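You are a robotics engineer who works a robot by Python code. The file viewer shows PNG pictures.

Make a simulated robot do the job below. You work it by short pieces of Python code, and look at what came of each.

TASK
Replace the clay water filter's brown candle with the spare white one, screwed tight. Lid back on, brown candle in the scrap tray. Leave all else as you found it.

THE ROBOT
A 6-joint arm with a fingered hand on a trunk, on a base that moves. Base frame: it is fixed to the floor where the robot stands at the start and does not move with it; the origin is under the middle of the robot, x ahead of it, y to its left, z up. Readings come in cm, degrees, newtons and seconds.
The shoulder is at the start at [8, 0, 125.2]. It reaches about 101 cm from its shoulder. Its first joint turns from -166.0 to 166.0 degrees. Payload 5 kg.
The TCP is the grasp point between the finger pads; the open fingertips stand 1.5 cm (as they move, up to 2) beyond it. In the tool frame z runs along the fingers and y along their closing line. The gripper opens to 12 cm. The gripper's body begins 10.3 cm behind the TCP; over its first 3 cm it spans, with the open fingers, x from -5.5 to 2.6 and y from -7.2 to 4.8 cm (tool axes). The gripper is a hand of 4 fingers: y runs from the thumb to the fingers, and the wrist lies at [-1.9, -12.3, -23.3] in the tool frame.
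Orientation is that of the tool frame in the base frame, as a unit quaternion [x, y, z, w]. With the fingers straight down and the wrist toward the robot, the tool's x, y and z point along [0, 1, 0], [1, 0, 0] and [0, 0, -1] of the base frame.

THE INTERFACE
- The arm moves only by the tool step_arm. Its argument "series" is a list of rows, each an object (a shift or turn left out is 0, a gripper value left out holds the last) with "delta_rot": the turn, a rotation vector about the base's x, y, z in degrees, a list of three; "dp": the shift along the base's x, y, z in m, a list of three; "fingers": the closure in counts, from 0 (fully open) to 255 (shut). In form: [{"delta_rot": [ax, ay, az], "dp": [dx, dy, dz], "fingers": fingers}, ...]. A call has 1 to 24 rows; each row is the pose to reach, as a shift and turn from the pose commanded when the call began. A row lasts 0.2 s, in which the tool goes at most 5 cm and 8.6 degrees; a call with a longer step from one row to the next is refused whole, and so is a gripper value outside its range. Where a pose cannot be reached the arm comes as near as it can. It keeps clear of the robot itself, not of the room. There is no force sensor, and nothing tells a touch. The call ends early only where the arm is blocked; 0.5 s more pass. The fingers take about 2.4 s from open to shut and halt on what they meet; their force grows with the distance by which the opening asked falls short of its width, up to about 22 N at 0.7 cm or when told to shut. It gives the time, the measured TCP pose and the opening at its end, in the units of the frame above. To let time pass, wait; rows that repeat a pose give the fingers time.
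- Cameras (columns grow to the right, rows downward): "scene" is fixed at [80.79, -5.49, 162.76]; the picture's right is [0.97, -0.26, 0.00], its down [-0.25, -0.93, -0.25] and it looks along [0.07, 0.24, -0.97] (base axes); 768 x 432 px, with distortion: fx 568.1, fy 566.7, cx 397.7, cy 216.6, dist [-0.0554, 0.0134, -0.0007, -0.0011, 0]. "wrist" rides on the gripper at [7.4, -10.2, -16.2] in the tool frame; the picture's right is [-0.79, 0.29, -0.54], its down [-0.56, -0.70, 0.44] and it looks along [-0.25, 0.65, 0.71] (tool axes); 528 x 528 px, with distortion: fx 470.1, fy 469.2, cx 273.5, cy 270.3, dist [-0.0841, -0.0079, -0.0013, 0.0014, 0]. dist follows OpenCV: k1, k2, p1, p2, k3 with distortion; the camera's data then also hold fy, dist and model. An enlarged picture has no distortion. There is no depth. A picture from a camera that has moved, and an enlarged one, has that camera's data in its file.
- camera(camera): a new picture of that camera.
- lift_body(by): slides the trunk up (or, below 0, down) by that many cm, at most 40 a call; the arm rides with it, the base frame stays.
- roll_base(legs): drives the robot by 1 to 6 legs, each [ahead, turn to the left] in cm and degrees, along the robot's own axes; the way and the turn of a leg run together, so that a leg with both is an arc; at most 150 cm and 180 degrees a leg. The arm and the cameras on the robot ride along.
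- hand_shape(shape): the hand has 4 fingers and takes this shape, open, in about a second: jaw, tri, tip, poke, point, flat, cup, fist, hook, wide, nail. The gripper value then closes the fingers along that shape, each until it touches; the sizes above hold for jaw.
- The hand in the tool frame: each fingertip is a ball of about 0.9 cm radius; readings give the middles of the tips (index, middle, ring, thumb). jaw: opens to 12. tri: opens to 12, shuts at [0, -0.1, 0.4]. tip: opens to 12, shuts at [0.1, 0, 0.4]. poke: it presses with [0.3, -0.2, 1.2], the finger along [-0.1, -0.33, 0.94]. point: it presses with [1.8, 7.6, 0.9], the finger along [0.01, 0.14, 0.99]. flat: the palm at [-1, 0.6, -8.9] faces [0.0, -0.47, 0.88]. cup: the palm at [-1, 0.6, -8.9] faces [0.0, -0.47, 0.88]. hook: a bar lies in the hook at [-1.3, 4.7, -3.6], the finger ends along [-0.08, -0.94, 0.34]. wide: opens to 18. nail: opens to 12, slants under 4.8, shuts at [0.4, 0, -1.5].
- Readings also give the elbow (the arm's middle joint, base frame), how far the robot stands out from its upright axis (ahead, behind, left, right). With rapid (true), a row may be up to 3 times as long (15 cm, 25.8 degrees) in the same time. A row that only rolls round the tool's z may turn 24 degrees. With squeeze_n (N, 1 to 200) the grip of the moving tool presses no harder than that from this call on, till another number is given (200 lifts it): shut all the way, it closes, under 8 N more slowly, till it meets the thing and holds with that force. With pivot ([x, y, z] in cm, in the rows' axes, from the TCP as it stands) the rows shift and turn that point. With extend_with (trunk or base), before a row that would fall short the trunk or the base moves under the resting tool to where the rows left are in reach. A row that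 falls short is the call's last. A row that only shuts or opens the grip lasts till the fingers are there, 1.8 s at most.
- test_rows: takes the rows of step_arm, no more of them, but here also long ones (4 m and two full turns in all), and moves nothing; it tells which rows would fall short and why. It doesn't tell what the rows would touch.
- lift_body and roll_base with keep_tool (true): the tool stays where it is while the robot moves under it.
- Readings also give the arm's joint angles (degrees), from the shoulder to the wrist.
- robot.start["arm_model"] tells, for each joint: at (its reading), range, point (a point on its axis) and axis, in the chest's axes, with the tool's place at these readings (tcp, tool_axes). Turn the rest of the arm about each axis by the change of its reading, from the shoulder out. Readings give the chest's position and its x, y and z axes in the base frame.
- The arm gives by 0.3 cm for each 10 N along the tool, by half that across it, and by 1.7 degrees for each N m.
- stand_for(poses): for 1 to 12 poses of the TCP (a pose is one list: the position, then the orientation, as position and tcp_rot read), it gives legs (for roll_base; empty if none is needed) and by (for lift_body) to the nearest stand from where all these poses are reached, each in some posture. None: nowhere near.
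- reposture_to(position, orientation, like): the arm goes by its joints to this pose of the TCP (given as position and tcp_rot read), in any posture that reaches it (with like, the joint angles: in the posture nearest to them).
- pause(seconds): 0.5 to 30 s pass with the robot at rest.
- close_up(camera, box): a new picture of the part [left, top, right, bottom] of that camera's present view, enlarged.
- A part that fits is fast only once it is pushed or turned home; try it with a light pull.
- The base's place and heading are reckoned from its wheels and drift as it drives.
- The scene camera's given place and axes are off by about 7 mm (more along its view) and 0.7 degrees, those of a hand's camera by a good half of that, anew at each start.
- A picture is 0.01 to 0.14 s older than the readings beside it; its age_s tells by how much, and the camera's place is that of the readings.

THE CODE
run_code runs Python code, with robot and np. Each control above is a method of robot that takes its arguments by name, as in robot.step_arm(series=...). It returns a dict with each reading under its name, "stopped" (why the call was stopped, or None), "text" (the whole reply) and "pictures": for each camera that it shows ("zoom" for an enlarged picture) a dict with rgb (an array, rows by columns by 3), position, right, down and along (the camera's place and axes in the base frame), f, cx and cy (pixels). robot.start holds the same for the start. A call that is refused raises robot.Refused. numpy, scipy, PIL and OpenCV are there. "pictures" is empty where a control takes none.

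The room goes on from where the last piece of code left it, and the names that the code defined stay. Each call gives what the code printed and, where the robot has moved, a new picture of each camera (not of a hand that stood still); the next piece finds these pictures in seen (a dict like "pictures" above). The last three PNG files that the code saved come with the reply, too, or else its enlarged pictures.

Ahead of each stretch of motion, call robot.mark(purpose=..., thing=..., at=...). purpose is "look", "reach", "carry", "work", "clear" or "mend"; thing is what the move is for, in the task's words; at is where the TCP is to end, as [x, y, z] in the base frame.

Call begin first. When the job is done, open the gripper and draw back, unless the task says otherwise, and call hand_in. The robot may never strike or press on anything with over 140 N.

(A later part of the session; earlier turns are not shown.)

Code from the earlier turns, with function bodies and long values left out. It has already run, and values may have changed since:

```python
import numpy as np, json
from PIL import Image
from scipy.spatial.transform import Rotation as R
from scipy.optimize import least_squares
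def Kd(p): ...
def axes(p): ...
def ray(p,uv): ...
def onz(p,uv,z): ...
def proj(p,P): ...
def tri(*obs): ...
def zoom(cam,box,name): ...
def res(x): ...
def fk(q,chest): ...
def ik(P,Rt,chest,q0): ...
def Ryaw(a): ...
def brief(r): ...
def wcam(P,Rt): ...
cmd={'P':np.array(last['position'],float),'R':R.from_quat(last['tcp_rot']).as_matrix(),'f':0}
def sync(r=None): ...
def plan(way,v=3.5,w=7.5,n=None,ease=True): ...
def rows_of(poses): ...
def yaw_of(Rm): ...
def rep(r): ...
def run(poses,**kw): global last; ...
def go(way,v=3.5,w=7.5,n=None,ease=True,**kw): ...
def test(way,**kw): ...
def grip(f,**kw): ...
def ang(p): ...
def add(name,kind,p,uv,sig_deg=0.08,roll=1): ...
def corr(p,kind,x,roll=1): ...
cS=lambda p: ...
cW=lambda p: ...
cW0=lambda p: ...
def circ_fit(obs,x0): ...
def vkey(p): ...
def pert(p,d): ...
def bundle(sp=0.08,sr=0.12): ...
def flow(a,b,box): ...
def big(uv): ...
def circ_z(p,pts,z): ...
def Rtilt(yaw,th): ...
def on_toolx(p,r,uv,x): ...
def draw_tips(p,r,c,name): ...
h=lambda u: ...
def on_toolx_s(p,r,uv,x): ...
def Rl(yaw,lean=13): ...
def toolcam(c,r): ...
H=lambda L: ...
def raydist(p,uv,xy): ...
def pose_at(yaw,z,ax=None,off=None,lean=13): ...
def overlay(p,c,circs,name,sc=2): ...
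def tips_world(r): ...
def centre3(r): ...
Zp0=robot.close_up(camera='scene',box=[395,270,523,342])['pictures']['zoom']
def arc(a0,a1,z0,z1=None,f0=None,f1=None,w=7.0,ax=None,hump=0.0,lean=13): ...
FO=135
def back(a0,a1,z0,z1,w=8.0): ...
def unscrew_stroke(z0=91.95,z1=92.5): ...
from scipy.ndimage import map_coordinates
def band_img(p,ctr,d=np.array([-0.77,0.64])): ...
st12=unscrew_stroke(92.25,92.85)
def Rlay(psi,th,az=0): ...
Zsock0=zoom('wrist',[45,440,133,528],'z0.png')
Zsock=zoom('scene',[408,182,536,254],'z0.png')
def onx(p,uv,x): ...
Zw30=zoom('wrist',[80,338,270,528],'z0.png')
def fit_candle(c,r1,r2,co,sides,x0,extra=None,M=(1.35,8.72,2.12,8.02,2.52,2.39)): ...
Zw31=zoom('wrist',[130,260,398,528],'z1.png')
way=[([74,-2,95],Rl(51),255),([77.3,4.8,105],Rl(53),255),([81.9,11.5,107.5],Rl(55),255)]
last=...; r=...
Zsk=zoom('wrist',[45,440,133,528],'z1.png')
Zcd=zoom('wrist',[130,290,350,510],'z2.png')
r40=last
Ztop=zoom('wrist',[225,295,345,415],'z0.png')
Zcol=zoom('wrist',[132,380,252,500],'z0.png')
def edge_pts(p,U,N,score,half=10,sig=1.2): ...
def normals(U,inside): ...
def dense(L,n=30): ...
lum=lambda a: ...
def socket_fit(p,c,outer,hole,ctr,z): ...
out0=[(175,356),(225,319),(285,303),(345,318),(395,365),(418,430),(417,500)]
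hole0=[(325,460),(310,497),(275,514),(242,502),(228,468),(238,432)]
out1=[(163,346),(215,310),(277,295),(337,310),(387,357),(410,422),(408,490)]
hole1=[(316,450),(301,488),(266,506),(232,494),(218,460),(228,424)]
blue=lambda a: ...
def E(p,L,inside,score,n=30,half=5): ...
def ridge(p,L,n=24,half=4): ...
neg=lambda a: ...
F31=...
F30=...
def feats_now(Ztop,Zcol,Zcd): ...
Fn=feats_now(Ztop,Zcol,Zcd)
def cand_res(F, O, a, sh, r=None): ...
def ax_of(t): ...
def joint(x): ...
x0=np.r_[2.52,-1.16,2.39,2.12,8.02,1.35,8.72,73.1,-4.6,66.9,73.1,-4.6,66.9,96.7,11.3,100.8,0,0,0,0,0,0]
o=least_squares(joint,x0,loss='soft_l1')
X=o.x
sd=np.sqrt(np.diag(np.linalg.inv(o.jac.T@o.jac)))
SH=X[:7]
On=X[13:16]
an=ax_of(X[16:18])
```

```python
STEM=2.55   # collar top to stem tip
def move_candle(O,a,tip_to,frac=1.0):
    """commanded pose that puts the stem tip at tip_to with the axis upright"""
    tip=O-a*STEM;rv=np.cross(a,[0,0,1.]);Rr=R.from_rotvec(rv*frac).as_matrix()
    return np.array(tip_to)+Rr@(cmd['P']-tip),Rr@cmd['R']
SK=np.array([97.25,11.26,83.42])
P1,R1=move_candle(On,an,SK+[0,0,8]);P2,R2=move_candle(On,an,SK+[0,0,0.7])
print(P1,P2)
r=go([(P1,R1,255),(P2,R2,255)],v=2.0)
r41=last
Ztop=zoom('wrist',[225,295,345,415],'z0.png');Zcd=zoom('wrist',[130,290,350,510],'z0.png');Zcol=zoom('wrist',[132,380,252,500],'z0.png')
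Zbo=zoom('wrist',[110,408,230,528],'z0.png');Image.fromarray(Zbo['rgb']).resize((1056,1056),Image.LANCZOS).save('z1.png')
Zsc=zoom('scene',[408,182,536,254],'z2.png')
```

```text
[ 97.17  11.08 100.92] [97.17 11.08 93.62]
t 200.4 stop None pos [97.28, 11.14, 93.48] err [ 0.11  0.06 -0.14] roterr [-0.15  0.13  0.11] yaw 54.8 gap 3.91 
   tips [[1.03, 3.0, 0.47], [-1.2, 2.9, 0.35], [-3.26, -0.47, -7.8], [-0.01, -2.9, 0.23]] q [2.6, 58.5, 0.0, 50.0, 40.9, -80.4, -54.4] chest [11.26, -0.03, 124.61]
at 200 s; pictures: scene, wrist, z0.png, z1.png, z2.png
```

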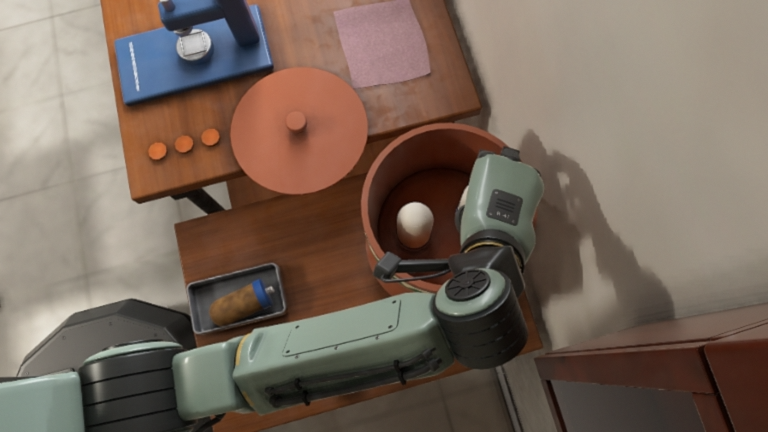

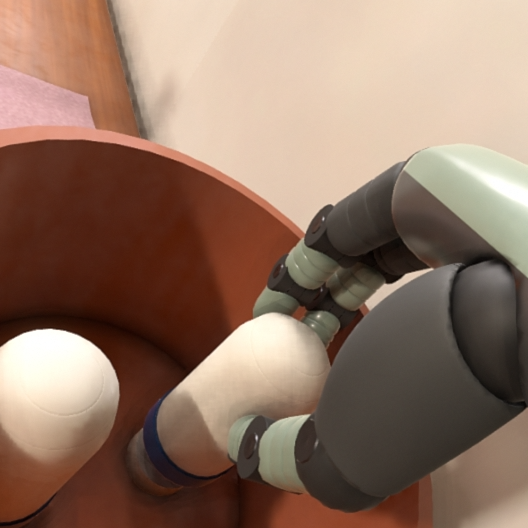

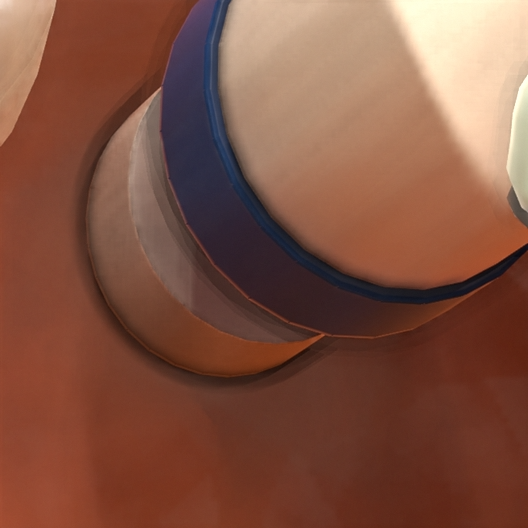

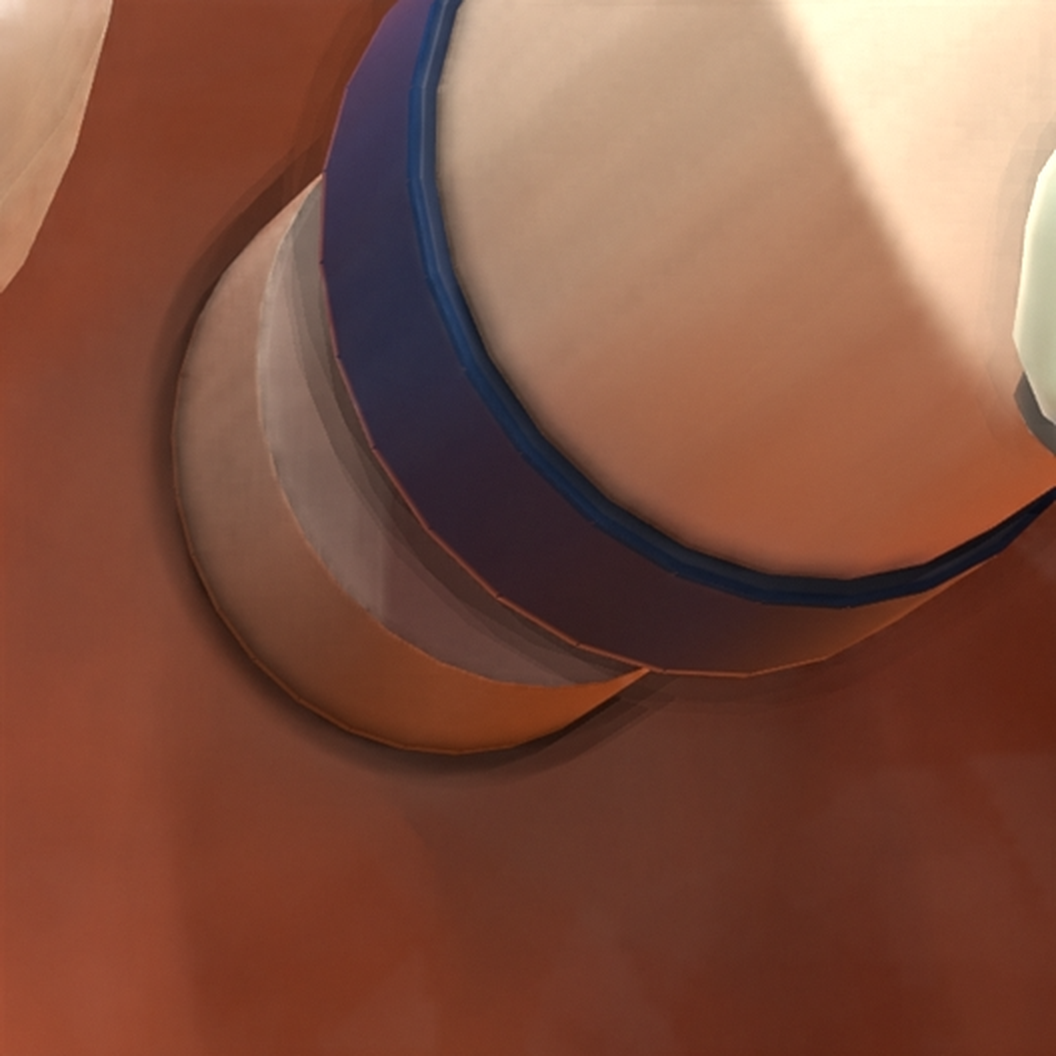

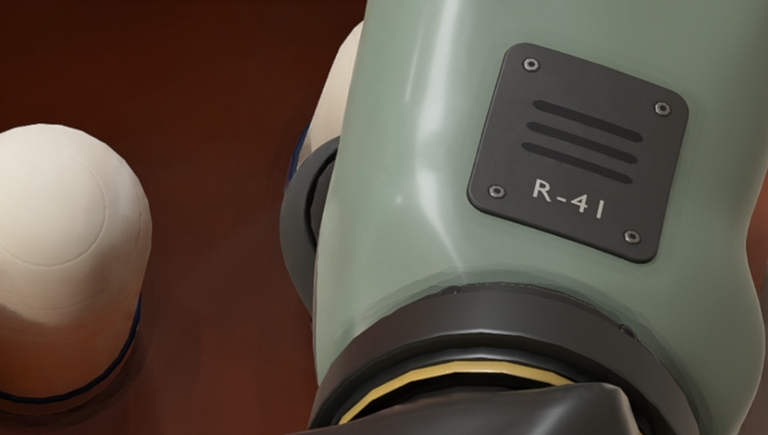

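```python
def fixr(c,pts,z,rr):
    Q=np.array([onz(c,uv,z)[:2] for uv in pts])
    o=least_squares(lambda x:np.hypot(*(Q-x).T)-rr,[97.2,11.4]);return o.x,round(float(np.abs(o.fun).max()),3)
def freez(c,pts,rr,z0):
    o=least_squares(lambda x:[np.hypot(*(onz(c,uv,x[2])[:2]-x[:2]))-rr for uv in pts],[97.2,11.4,z0]);return o.x,round(float(np.abs(o.fun).max()),3)
c=cW(Zbo)
btop=H([(290,228),(268,280),(258,340),(262,420),(282,490),(322,560),(385,625),(450,666),(510,683),(570,686)])
bbot=E(Zbo,[(200,315),(178,380),(172,440),(185,535),(220,618),(270,680),(345,732),(450,754),(540,738),(590,710)],(420,480),lambda a:-lum(a),half=3)
cA=H([(345,90),(325,175),(321,262),(337,358),(373,448),(429,530),(497,597),(577,645),(660,671),(745,678),(820,661)])
for z in (83.3,83.5): print('boss top',z,fixr(c,btop,z,1.99))
print('boss top free',freez(c,btop,1.99,83.4),'bottom',freez(c,bbot,1.99,82))
Fn=feats_now(Ztop,Zcol,Zcd)
def fit_pose(F,O0):
    o=least_squares(lambda x:cand_res(F,x[:3],ax_of(x[3:]),SH)/0.02,np.r_[O0,0,0],loss='soft_l1');return o.x,np.sqrt(np.mean(o.fun**2))*0.02
Fn2=dict(Fn);Fn2['A']=(Zbo,np.array(cA))
x,rms=fit_pose(Fn2,[97.3,11.3,86.6]);print('candle',x,rms,'tip',x[:3]-ax_of(x[3:])*STEM)
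# rigid carry-over of the earlier fit
Ra=R.from_quat(r40['tcp_rot']).as_matrix();Rb=R.from_quat(r41['tcp_rot']).as_matrix()
Ot=Ra.T@(On-np.array(r40['position']));at=Ra.T@an
O2=Rb@Ot+np.array(r41['position']);a2=Rb@at;print('carried',O2,np.degrees(a2[:2]),'tip',O2-a2*STEM)
print('collar bottom at that height',fixr(c,cA,(O2+a2*SH[1])[2],SH[0]+0.02))
# reference: brown candle seated after stroke 12 (rise 0.59)
p=st12[2];c2=cW(p)
bb=E(p,[(160,440),(140,540),(150,640),(190,730),(260,805),(350,850),(440,860),(500,843)],(380,560),lambda a:-lum(a),half=4)
ca=[(103,200),(104,245),(115,292),(137,333),(168,372),(208,400),(250,416),(295,420),(340,411)]
print('ref boss bottom',freez(c2,bb,1.99,82),[ (z,fixr(c2,bb,z,1.99)) for z in (82.0,82.2)],'ref collar',[(z,fixr(c2,ca,z,SH[0]+0.02)) for z in (83.9,84.1)])
print('now boss bottom',[ (z,fixr(c,bbot,z,1.99)) for z in (82.0,82.2)])
```

```text
boss top 83.3 (array([97.42, 11.32]), 0.01)
boss top 83.5 (array([97.32, 11.27]), 0.015)
boss top free (array([97.41, 11.32, 83.31]), 0.01) bottom (array([97.44, 11.34, 81.84]), 0.005)
candle [97.54 11.34 86.58 -0.26  0.01] 0.009123455491114351 tip [97.55 11.34 84.03]
carried [97.34 11.31 86.53] [0.13 0.15] tip [97.33 11.3  83.98]
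collar bottom at that height (array([97.59, 11.35]), 0.008)
ref boss bottom (array([97.39, 11.59, 81.79]), 0.019) [(82.0, (array([97.29, 11.54]), 0.028)), (82.2, (array([97.19, 11.49]), 0.037))] ref collar [(83.9, (array([97.49, 11.63]), 0.024)), (84.1, (array([97.39, 11.58]), 0.031))]
now boss bottom [(82.0, (array([97.37, 11.3 ]), 0.009)), (82.2, (array([97.28, 11.26]), 0.017))]
at 200 s; pictures: none, as the robot has not moved
```

```python
robot.mark(purpose='work',thing='spare white candle',at=[97.2,11.1,92.0])
P3=P2+np.array([-0.08,-0.01,0])
r=run([(P3+[0,0,-dz],R2,255) for dz in (0.3,0.65,0.95,1.25,1.5)])
r42=last
Zbo2=zoom('wrist',[115,385,245,515],'z1.png');Zg42=zoom('wrist',[150,260,410,520],'z2.png')
```

```text
t 201.7 stop None pos [97.32, 11.04, 92.1] err [ 0.23 -0.03 -0.02] roterr [-0.15  0.13  0.11] yaw 54.8 gap 3.89 
   tips [[1.03, 3.0, 0.47], [-1.2, 2.9, 0.35], [-3.26, -0.47, -7.8], [-0.01, -2.9, 0.23]] q [2.7, 57.8, 0.0, 49.1, 41.2, -79.2, -55.6] chest [11.22, -0.02, 124.62]
at 202 s; pictures: scene, wrist, z1.png, z2.png
```

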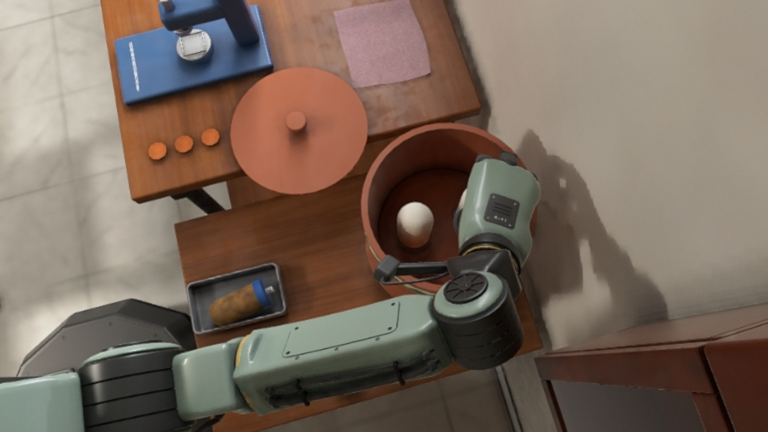

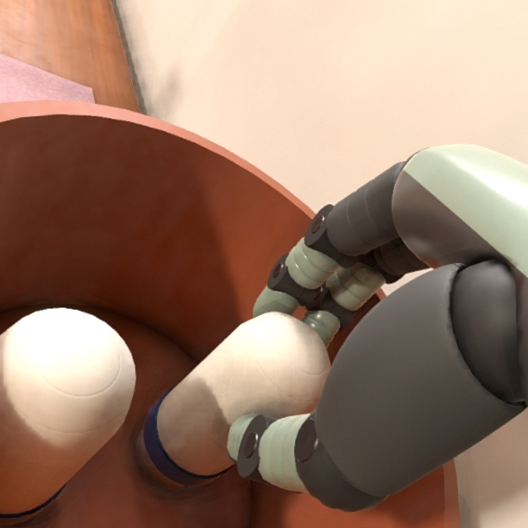

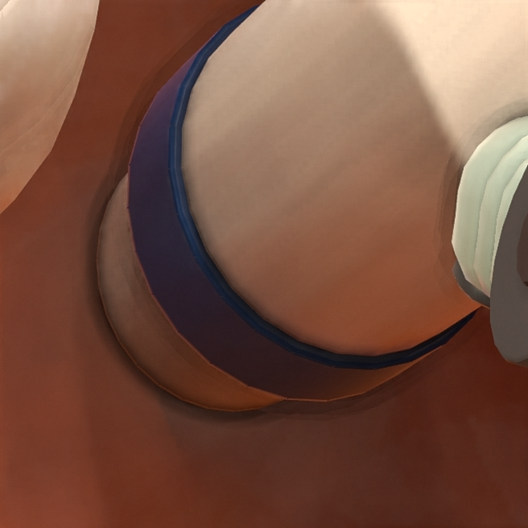

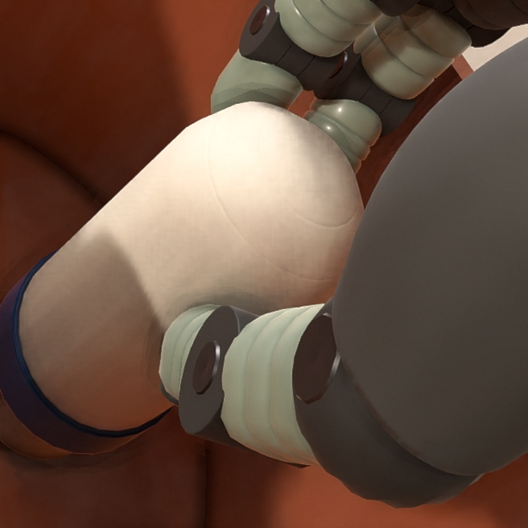

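```python
cmd['P']=cmd['P']+np.array([0.12,0,-0.08])
AXC=np.array([97.19,11.24])
def turn_from_cmd(da,dz,w=6.5,press_first=True):
    n=int(np.ceil(abs(da)/w+1.8));ww=np.ones(n);ww[0]=ww[-1]=0.35;ww[1]=ww[-2]=0.75;u=np.cumsum(ww)/ww.sum()
    C=np.r_[AXC,0];out=[]
    for i,t in enumerate(u):
        Rz=R.from_euler('z',da*t,degrees=True).as_matrix()
        out.append((C+Rz@(cmd['P']-C)+[0,0,dz*min(1,(i+1)/3)],Rz@cmd['R'],255))
    return out
ps=turn_from_cmd(-116,-0.25)
print(robot.test_rows(series=rows_of(ps))['text'])
r=run(ps);print(centre3(r))
Zs1c=zoom('wrist',[115,385,245,515],'z1.png');Zs1g=zoom('wrist',[150,260,410,520],'z2.png')
L=[(st12[2],(135,354)),(Zbo2,(158,336))]
Image.fromarray(np.clip(np.vstack([band_img(p,c) for p,c in L])*2,0,255).astype(np.uint8)).resize((960,640)).save('z4.png')
```

```text
every row is in reach
fingertips at the last pose, as now bent (base frame): [[99.5, 9.1, 91.9], [97.4, 8.1, 91.9], [93.0, 11.5, 99.2], [95.7, 13.7, 90.8]]
t 206.2 stop None pos [96.95, 11.53, 92.15] err [-0.07  0.23  0.36] roterr [0.38 0.23 0.48] yaw -60.8 gap 3.9 
   tips [[1.03, 3.0, 0.47], [-1.18, 2.92, 0.36], [-3.26, -0.47, -7.8], [-0.01, -2.9, 0.23]] q [-20.9, 63.0, 0.0, 38.2, -48.1, -90.3, 76.4] chest [11.21, 0.08, 124.53]
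(array([97.09, 11.38]), np.float64(2.9935232233631575), array([92.32, 92.39, 91.33]))
at 206 s; pictures: scene, wrist, z1.png, z2.png, z4.png
```

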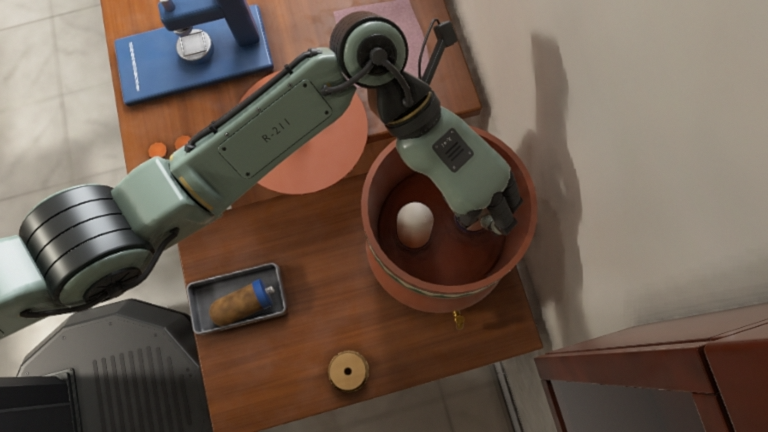

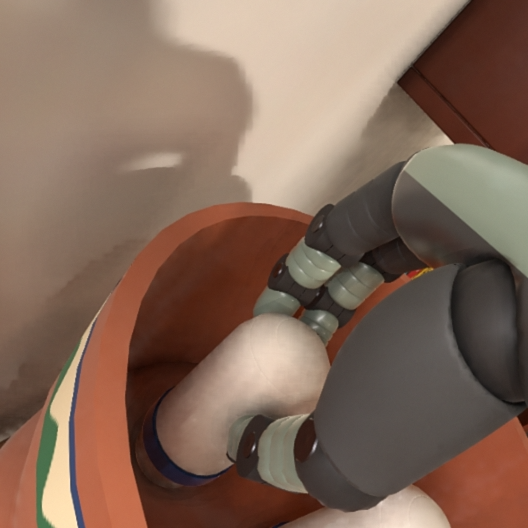

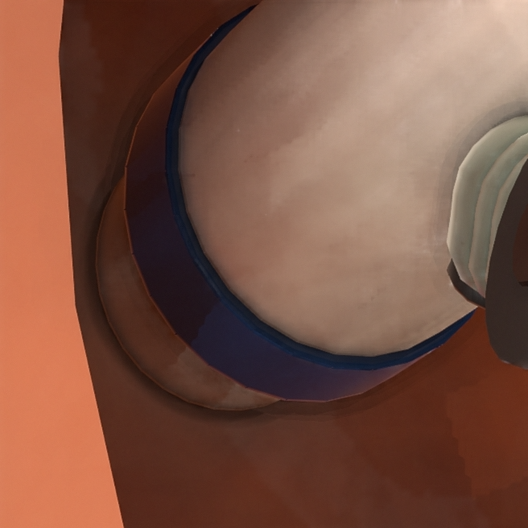

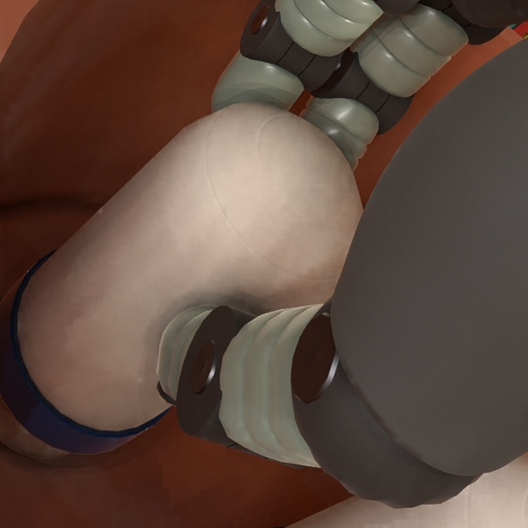

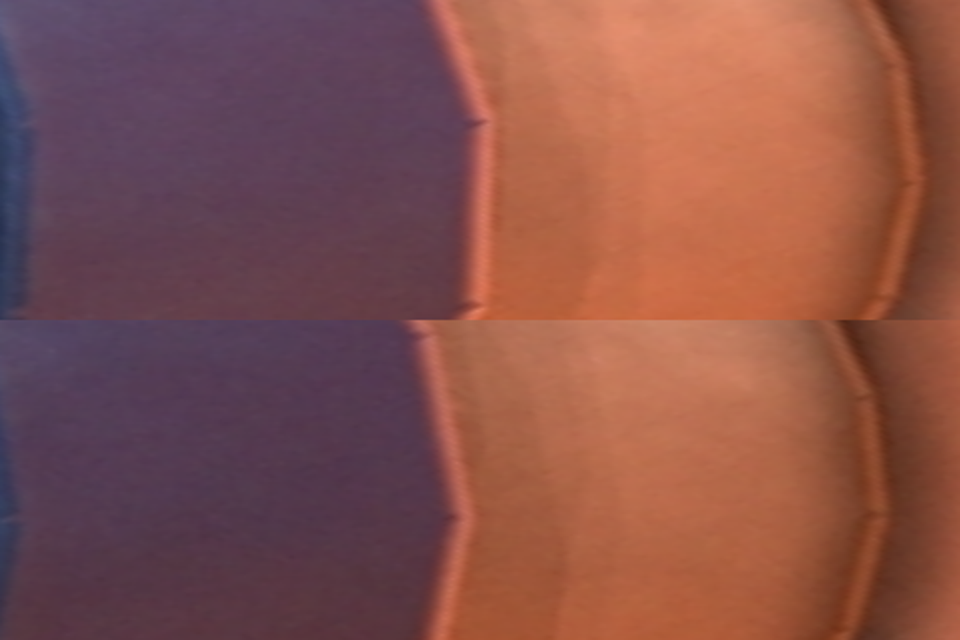

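```python
P,Rm=cmd['P'].copy(),cmd['R']
r=run([(P+[0,0,0.4],Rm,255),(P+[0,0,0.8],Rm,255)]);print(centre3(r))
Zs1p=zoom('wrist',[115,385,245,515],'z1.png')
L=[(Zbo2,(158,336)),(Zs1c,(158,336)),(Zs1p,(158,336))]
Image.fromarray(np.clip(np.vstack([band_img(p,c) for p,c in L])*2.2,0,255).astype(np.uint8)).resize((960,960)).save('z4.png')
```

```text
t 206.9 stop None pos [96.94, 11.43, 92.21] err [-0.08  0.13 -0.38] roterr [0.21 0.42 0.45] yaw -60.8 gap 3.88 
   tips [[1.03, 3.0, 0.47], [-1.14, 2.81, 0.36], [-3.26, -0.47, -7.8], [0.14, -3.04, 0.41]] q [-20.9, 62.9, 0.0, 38.8, -48.0, -90.8, 75.8] chest [11.42, 0.01, 124.58]
(array([97.19, 11.42]), np.float64(3.0170022675144135), array([92.38, 92.43, 91.18]))
at 207 s; pictures: scene, wrist, z1.png, z4.png
```

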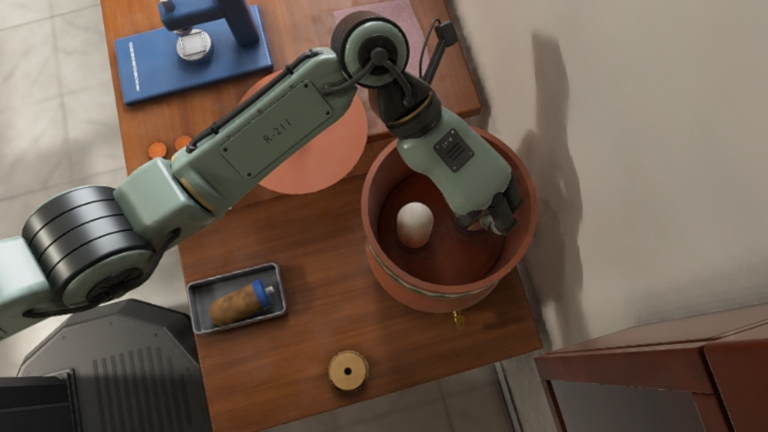

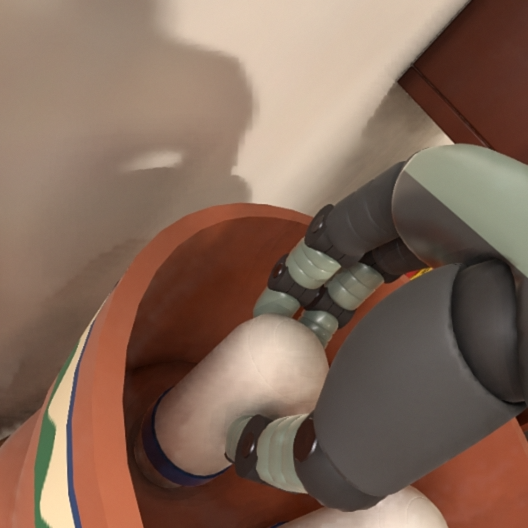

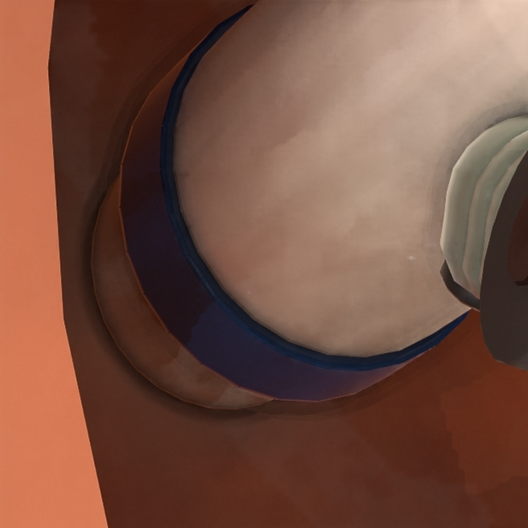

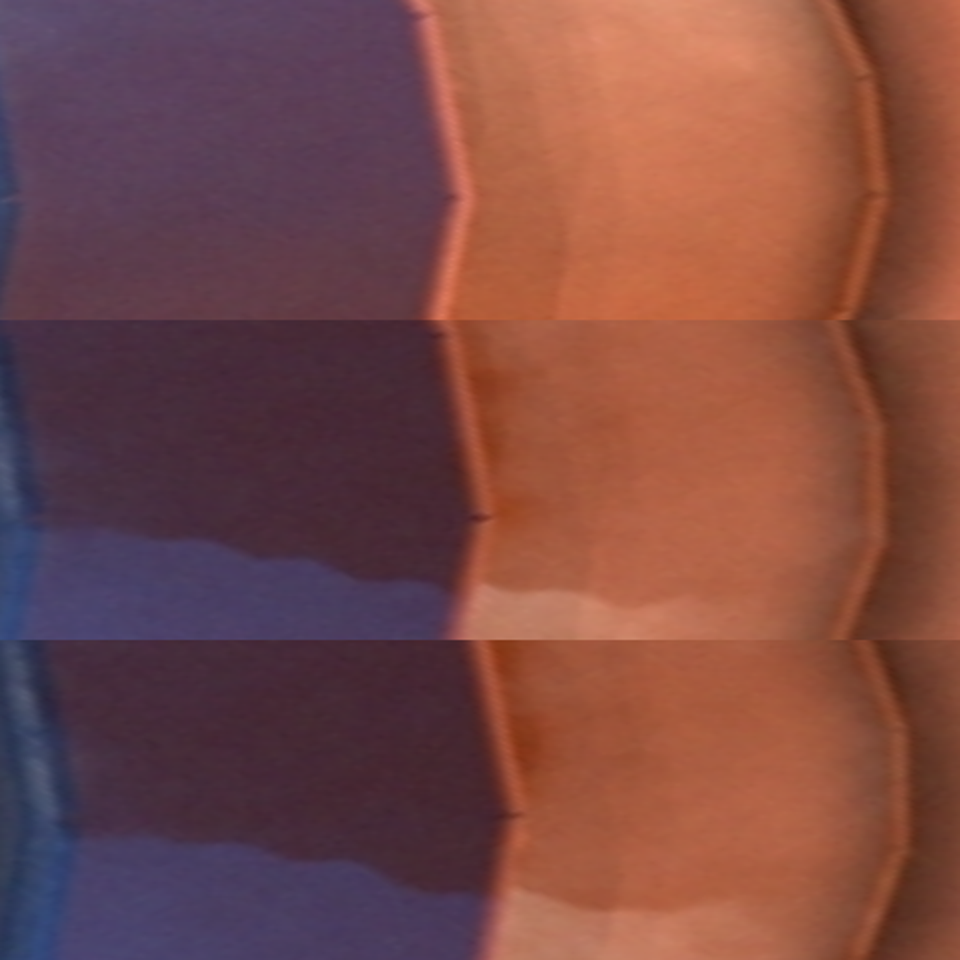

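```python
AXC=np.array([97.17,11.28]);OFF=np.array([-0.08,-0.1])
SCR=[]
def screw_stroke(z_prev,z0,a_from=-62,a_to=-62,first=False):
    ps=[pose_at(a_from,z_prev,ax=AXC)+(FO,)]
    if first: ps=[pose_at(a_from,z_prev,ax=AXC)+(255,)]+ps
    else: ps=[(cmd['P'],cmd['R'],FO)]
    r=run(ps)
    if r['stopped']: return False
    r=run(back(a_from,56,z_prev,z0))
    if r['stopped']: return False
    r=grip(255);print(centre3(r))
    a=zoom('wrist',[115,385,245,515],'z0.png');ra=last
    r=run(arc(56,a_to,z0,z0-0.12));print(centre3(r))
    b=zoom('wrist',[115,385,245,515],'z0.png')
    t=robot.close_up(camera='scene',box=[395,270,523,342])['pictures']['zoom'];print('tap shift',flow(Zp0,t,(340,230,440,360)))
    SCR.append((a,b,ra,last,t));return not r['stopped']
def show(k):
    rows=[np.hstack([x[0]['rgb'],x[1]['rgb']]) for x in SCR[-k:]]
    Image.fromarray(np.clip(np.vstack(rows)*1.4,0,255).astype(np.uint8)).save('z1.png')
ok=screw_stroke(92.25,92.3,a_from=-61,first=True)
for z in (92.25,92.2):
    if ok: ok=screw_stroke(cmd['P'][2],z)
show(3)
```

```text
t 208.5 stop None pos [96.96, 11.31, 92.16] err [-0.09 -0.02 -0.09] roterr [ 0.11 -0.15  0.16] yaw -60.9 gap 5.76 
   tips [[1.11, 3.77, 0.49], [-1.01, 3.61, 0.36], [-3.31, -0.72, -6.71], [-0.01, -3.95, 0.33]] q [-21.1, 63.1, 0.0, 37.6, -49.1, -90.3, 76.3] chest [11.16, -0.01, 124.55]
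t 212.5 stop None pos [97.19, 11.28, 92.19] err [ 0.01  0.13 -0.11] roterr [ 0.18 -0.06  0.2 ] yaw 56.2 gap 5.75 
   tips [[1.11, 3.77, 0.49], [-1.01, 3.61, 0.36], [-3.36, -0.84, -6.59], [-0.01, -3.95, 0.33]] q [2.9, 57.5, 0.0, 49.4, 42.5, -79.4, -57.2] chest [11.18, -0.03, 124.55]
t 214.0 stop None pos [97.21, 11.29, 92.19] err [ 0.03  0.14 -0.11] roterr [ 0.16 -0.16  0.04] yaw 56.1 gap 4.13 
   tips [[1.26, 2.98, 0.49], [-1.06, 2.97, 0.38], [-3.34, -0.84, -6.91], [0.03, -2.91, 0.31]] q [2.9, 57.5, 0.0, 49.6, 42.4, -79.3, -57.0] chest [11.18, -0.02, 124.55]
(array([97.22, 11.56]), np.float64(2.996812348198224), array([92.39, 92.5 , 91.22]))
t 218.2 stop None pos [97.15, 11.46, 92.31] err [0.1  0.13 0.13] roterr [ 0.3  -0.33  0.23] yaw -61.9 gap 3.82 
   tips [[1.2, 2.89, 0.56], [-1.16, 2.82, 0.41], [-3.25, -0.48, -7.85], [0.13, -3.04, 0.25]] q [-21.3, 64.4, 0.0, 35.1, -49.4, -90.1, 78.4] chest [11.3, 0.08, 124.45]
(array([97.33, 11.43]), np.float64(3.021019242145837), array([92.42, 92.53, 91.39]))
tap shift (0, 0, 1.0)
t 219.9 stop None pos [97.16, 11.21, 92.1] err [ 0.11 -0.12 -0.08] roterr [ 0.16 -0.25  0.22] yaw -61.8 gap 5.6 
   tips [[1.06, 3.65, 0.51], [-1.24, 3.65, 0.48], [-3.35, -0.77, -6.63], [0.03, -3.76, 0.44]] q [-21.2, 64.2, 0.0, 35.1, -49.3, -90.1, 78.2] chest [11.26, -0.05, 124.48]
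t 224.1 stop None pos [97.14, 11.03, 92.28] err [-0.04 -0.12  0.03] roterr [ 0.05 -0.13  0.04] yaw 56.1 gap 5.6 
   tips [[1.06, 3.65, 0.51], [-1.24, 3.65, 0.48], [-3.32, -0.83, -6.5], [0.03, -3.76, 0.44]] q [2.9, 57.4, 0.0, 49.8, 42.2, -79.5, -56.9] chest [11.25, -0.08, 124.48]
t 225.6 stop None pos [97.19, 11.07, 92.27] err [ 0.01 -0.08  0.02] roterr [ 0.05 -0.13  0.04] yaw 56.1 gap 3.87 
   tips [[1.24, 3.03, 0.51], [-1.18, 2.87, 0.45], [-3.32, -0.81, -7.13], [0.0, -2.92, 0.38]] q [2.9, 57.4, 0.0, 49.8, 42.2, -79.5, -56.9] chest [11.27, -0.05, 124.48]
(array([97.14, 11.39]), np.float64(3.0051514555208754), array([92.46, 92.48, 91.24]))
t 229.8 stop None pos [97.16, 11.53, 92.26] err [0.11 0.2  0.13] roterr [ 0.27 -0.22  0.22] yaw -61.9 gap 3.83 
   tips [[1.18, 2.76, 0.55], [-1.21, 2.76, 0.45], [-3.32, -0.56, -7.88], [-0.03, -2.89, 0.26]] q [-21.3, 64.8, 0.0, 34.3, -49.3, -90.1, 78.4] chest [11.3, 0.33, 124.5]
(array([97.24, 11.4 ]), np.float64(2.9094019760125924), array([92.34, 92.43, 91.36]))
tap shift (0, 0, 1.0)
t 231.3 stop None pos [97.13, 11.41, 92.12] err [ 0.08  0.08 -0.01] roterr [0.08 0.09 0.18] yaw -61.8 gap 5.68 
   tips [[1.09, 3.72, 0.47], [-1.09, 3.84, 0.48], [-3.3, -0.79, -6.57], [0.05, -3.87, 0.36]] q [-21.2, 64.6, 0.0, 34.4, -49.3, -90.1, 78.2] chest [11.39, 0.08, 124.64]
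t 235.4 stop None pos [97.14, 11.22, 92.06] err [-0.04  0.07 -0.14] roterr [-0.16 -0.05 -0.08] yaw 56.0 gap 5.68 
   tips [[1.09, 3.72, 0.47], [-1.25, 3.89, 0.48], [-3.33, -0.82, -6.51], [0.05, -3.87, 0.36]] q [2.8, 57.2, 0.0, 49.9, 42.0, -79.4, -56.8] chest [11.38, 0.06, 124.64]
t 236.9 stop None pos [97.28, 11.25, 92.01] err [ 0.1   0.1  -0.19] roterr [-0.24  0.09 -0.07] yaw 55.9 gap 3.92 
   tips [[1.23, 2.89, 0.43], [-1.05, 2.94, 0.51], [-3.29, -0.82, -7.11], [0.06, -3.03, 0.34]] q [2.7, 57.3, 0.0, 49.8, 41.9, -79.3, -56.7] chest [11.4, 0.09, 124.64]
(array([97.35, 11.38]), np.float64(3.0259281604181307), array([92.23, 92.16, 91.01]))
t 241.0 stop None pos [97.19, 11.52, 92.2] err [0.14 0.19 0.12] roterr [ 0.43 -0.41  0.25] yaw -61.9 gap 3.7 
   tips [[1.23, 2.86, 0.48], [-1.09, 2.84, 0.49], [-3.31, -0.45, -7.82], [0.04, -2.95, 0.34]] q [-21.2, 64.5, 0.0, 34.9, -49.1, -89.9, 78.4] chest [11.33, 0.12, 124.47]
(array([97.34, 11.42]), np.float64(2.9623224254552234), array([92.38, 92.34, 91.21]))
tap shift (0, 0, 1.0)
at 241 s; pictures: scene, wrist, z0.png, z1.png
```

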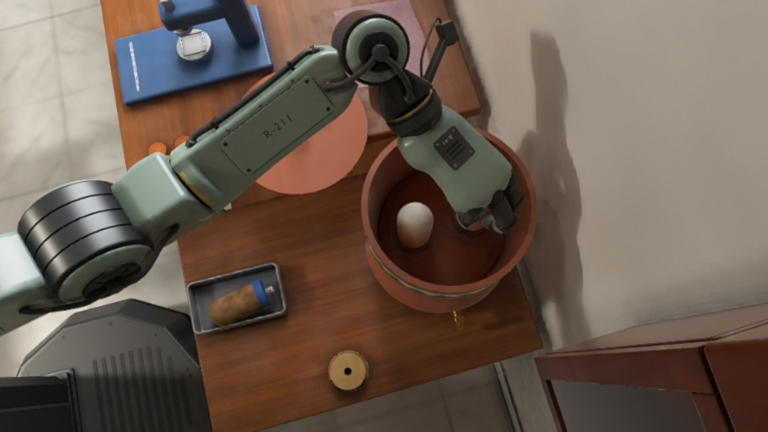

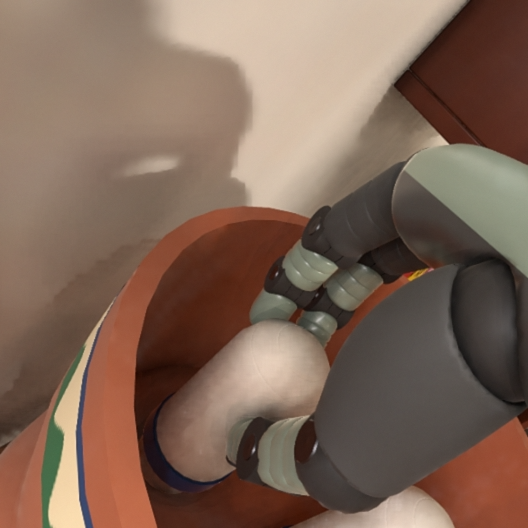

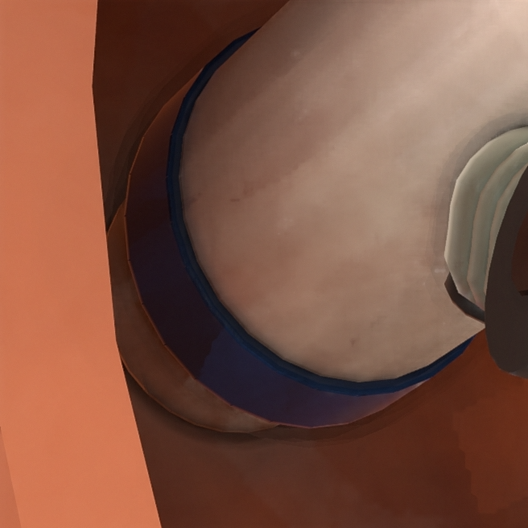

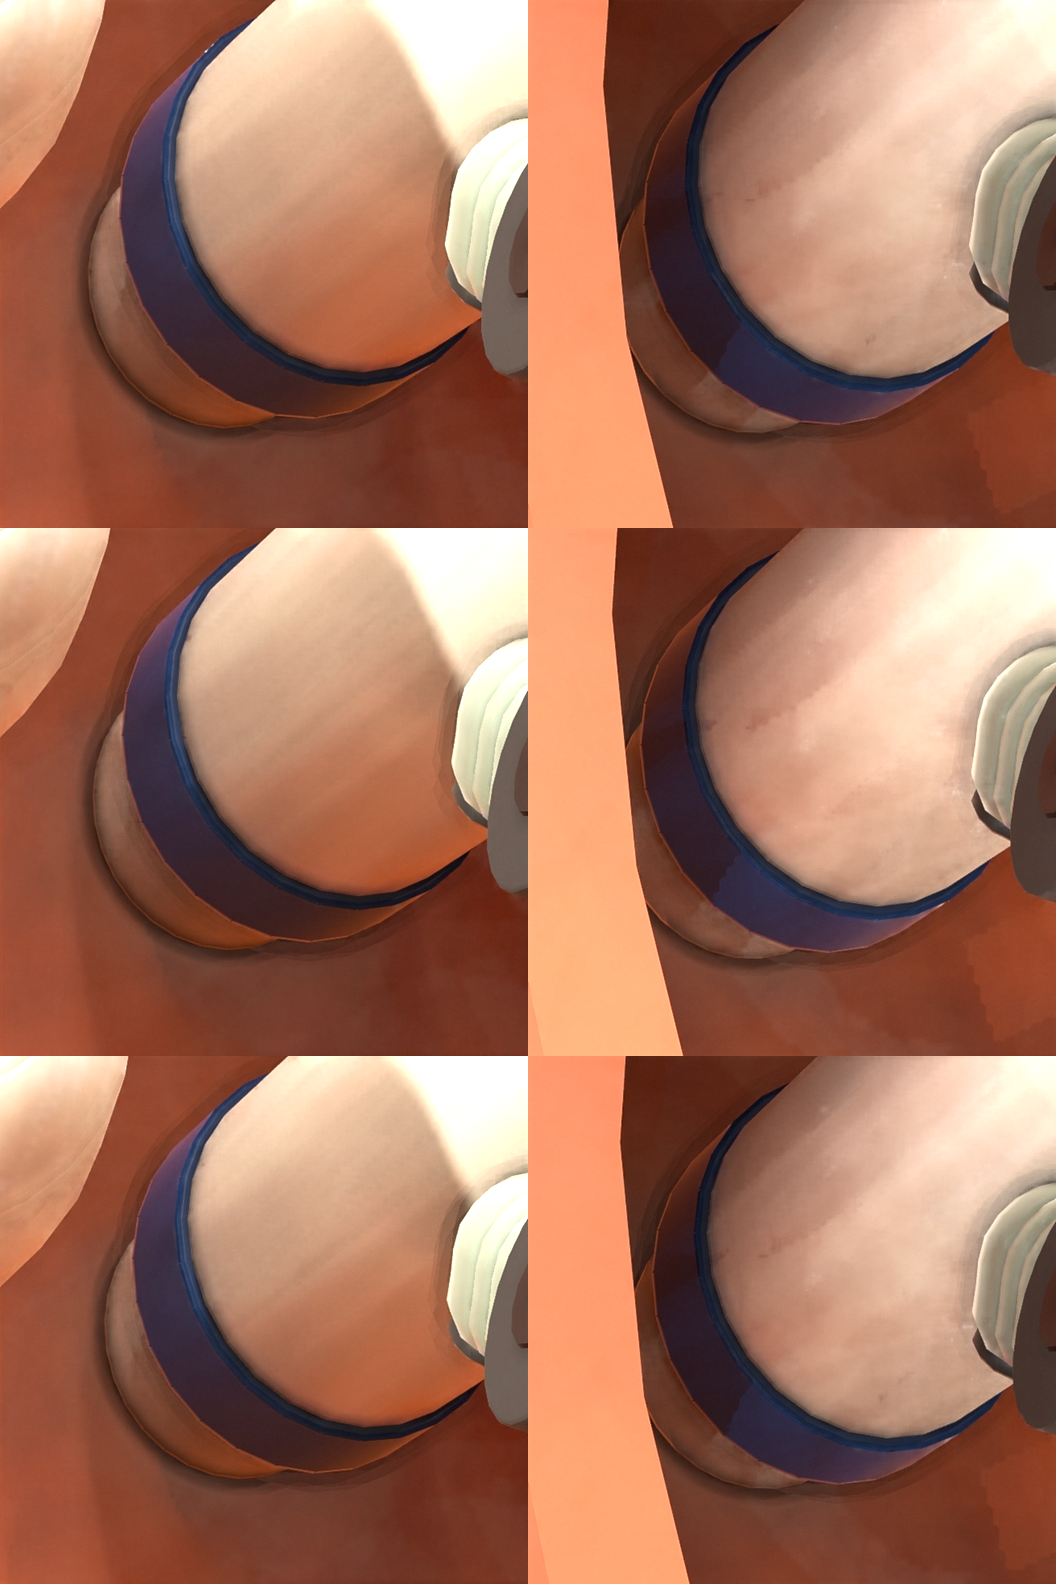

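```python
AXC=np.array([97.21,11.38])
for z in (92.15,92.1,92.05):
    if ok: ok=screw_stroke(cmd['P'][2],z)
def band_show(ps,name='z2.png'):
    ims=[]
    for p in ps:
        # centre on the lower edge of the blue collar
        b=band_img(p,(150,345));sc=(b[...,0]-b[...,2])[50:110].mean(0);g=np.gradient(np.convolve(sc,np.ones(5)/5,'same'));i=150+np.argmax(g[150:-20])
        s0=-75+0.25*i;ctr=np.array([150,345])+np.array([-0.77,0.64])*(s0+15)
        ims.append(band_img(p,ctr)[::2])
    Image.fromarray(np.clip(np.vstack(ims)*2,0,255).astype(np.uint8)).resize((960,160*len(ps))).save(name)
band_show([x[0] for x in SCR])
```

```text
t 242.6 stop None pos [97.12, 11.22, 91.88] err [ 0.07 -0.11 -0.2 ] roterr [0.32 0.03 0.2 ] yaw -61.8 gap 5.65 
   tips [[1.09, 3.65, 0.49], [-1.1, 3.77, 0.51], [-3.21, -0.84, -6.54], [0.03, -3.94, 0.23]] q [-21.1, 64.5, 0.0, 34.5, -49.1, -90.0, 78.2] chest [11.12, 0.09, 124.64]
t 246.8 stop None pos [97.21, 11.21, 92.22] err [-0.01 -0.04  0.07] roterr [-0.15  0.04  0.19] yaw 56.2 gap 5.62 
   tips [[1.09, 3.65, 0.49], [-1.1, 3.77, 0.51], [-3.21, -0.84, -6.54], [-0.02, -3.93, 0.34]] q [2.8, 57.5, 0.0, 49.6, 41.9, -79.4, -56.8] chest [11.1, 0.08, 124.64]
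t 248.3 stop None pos [97.24, 11.26, 92.22] err [0.02 0.01 0.07] roterr [-0.15  0.04  0.19] yaw 56.2 gap 3.82 
   tips [[1.16, 2.97, 0.49], [-1.1, 2.79, 0.5], [-3.31, -0.83, -7.17], [0.0, -2.97, 0.26]] q [2.7, 57.5, 0.0, 49.5, 41.9, -79.4, -56.8] chest [11.12, 0.11, 124.64]
(array([97.12, 11.52]), np.float64(2.9980624495182724), array([92.4 , 92.35, 91.31]))
t 252.5 stop None pos [97.21, 11.58, 92.13] err [0.12 0.15 0.1 ] roterr [ 0.06 -0.31 -0.12] yaw -62.2 gap 3.73 
   tips [[1.22, 2.84, 0.48], [-1.05, 2.72, 0.54], [-3.36, -0.49, -7.81], [0.0, -2.97, 0.26]] q [-21.3, 65.1, 0.0, 33.3, -49.6, -89.8, 79.2] chest [11.12, 0.14, 124.64]
(array([97.44, 11.58]), np.float64(2.947320917675435), array([92.31, 92.21, 91.2 ]))
tap shift (0, 0, 1.0)
t 254.2 stop None pos [97.09, 11.38, 91.95] err [-0.   -0.05 -0.08] roterr [-0.03  0.03 -0.04] yaw -62.0 gap 5.62 
   tips [[1.2, 3.8, 0.49], [-1.1, 3.7, 0.45], [-3.34, -0.91, -6.62], [-0.01, -3.91, 0.44]] q [-21.3, 64.9, 0.0, 33.5, -49.5, -89.8, 78.9] chest [11.11, 0.1, 124.64]
t 258.2 stop None pos [97.3, 11.19, 92.02] err [ 0.08 -0.06 -0.08] roterr [-0.19 -0.08  0.28] yaw 56.3 gap 5.6 
   tips [[1.2, 3.8, 0.49], [-1.1, 3.7, 0.45], [-3.35, -0.76, -6.54], [-0.01, -3.91, 0.44]] q [2.8, 57.5, 0.0, 49.4, 42.1, -79.3, -57.2] chest [11.13, 0.08, 124.64]
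t 259.7 stop None pos [97.11, 11.27, 92.24] err [-0.11  0.02  0.14] roterr [-0.18 -0.07  0.17] yaw 56.2 gap 3.8 
   tips [[1.16, 2.83, 0.53], [-1.15, 2.77, 0.54], [-3.33, -0.83, -7.24], [-0.03, -3.0, 0.32]] q [2.7, 57.5, 0.0, 49.5, 42.0, -79.2, -57.0] chest [11.12, 0.12, 124.64]
(array([97.11, 11.41]), np.float64(2.969248926881891), array([92.35, 92.33, 91.26]))
t 263.9 stop None pos [97.23, 11.37, 92.11] err [ 0.14 -0.06  0.13] roterr [ 0.24 -0.03 -0.16] yaw -62.2 gap 3.65 
   tips [[1.31, 2.8, 0.44], [-1.2, 2.74, 0.43], [-3.26, -0.46, -7.74], [0.1, -3.13, 0.33]] q [-21.3, 65.2, 0.0, 33.3, -49.4, -89.8, 79.1] chest [11.14, 0.14, 124.64]
(array([97.36, 11.39]), np.float64(3.025078946577074), array([92.3 , 92.3 , 91.09]))
tap shift (0, 0, 1.0)
t 265.4 stop None pos [97.07, 11.54, 91.87] err [-0.02  0.11 -0.11] roterr [ 0.17  0.2  -0.05] yaw -62.0 gap 5.63 
   tips [[1.13, 3.72, 0.46], [-1.19, 3.61, 0.5], [-3.34, -0.81, -6.58], [-0.02, -3.92, 0.37]] q [-21.2, 65.0, 0.0, 33.3, -49.3, -89.9, 78.9] chest [11.12, 0.09, 124.64]
t 269.5 stop None pos [97.34, 11.22, 92.08] err [ 0.12 -0.03  0.03] roterr [-0.13  0.05  0.04] yaw 56.1 gap 5.63 
   tips [[1.13, 3.72, 0.46], [-1.19, 3.61, 0.5], [-3.27, -0.87, -6.57], [-0.02, -3.92, 0.37]] q [2.8, 57.7, 0.0, 48.8, 42.1, -79.1, -57.3] chest [11.12, 0.09, 124.64]
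t 271.0 stop None pos [97.34, 11.24, 92.06] err [ 0.12 -0.01  0.01] roterr [-0.25  0.08  0.07] yaw 56.1 gap 3.98 
   tips [[1.14, 2.92, 0.47], [-1.17, 2.83, 0.47], [-3.28, -0.8, -7.12], [-0.07, -3.04, 0.31]] q [2.8, 57.7, 0.0, 48.9, 42.0, -79.1, -57.1] chest [11.13, 0.1, 124.64]
(array([97.33, 11.39]), np.float64(3.020450455814238), array([92.24, 92.23, 91.09]))
t 275.1 stop None pos [97.16, 11.53, 92.0] err [0.07 0.1  0.07] roterr [0.19 0.1  0.07] yaw -61.9 gap 3.84 
   tips [[1.14, 2.92, 0.47], [-1.19, 2.68, 0.5], [-3.45, -0.47, -7.8], [-0.07, -3.04, 0.31]] q [-21.3, 65.0, 0.0, 33.3, -49.3, -89.8, 79.0] chest [11.12, 0.12, 124.64]
(array([97.42, 11.57]), np.float64(3.0005754415193664), array([92.19, 92.11, 91.02]))
tap shift (0, 0, 1.0)
at 275 s; pictures: scene, wrist, z0.png, z2.png
```

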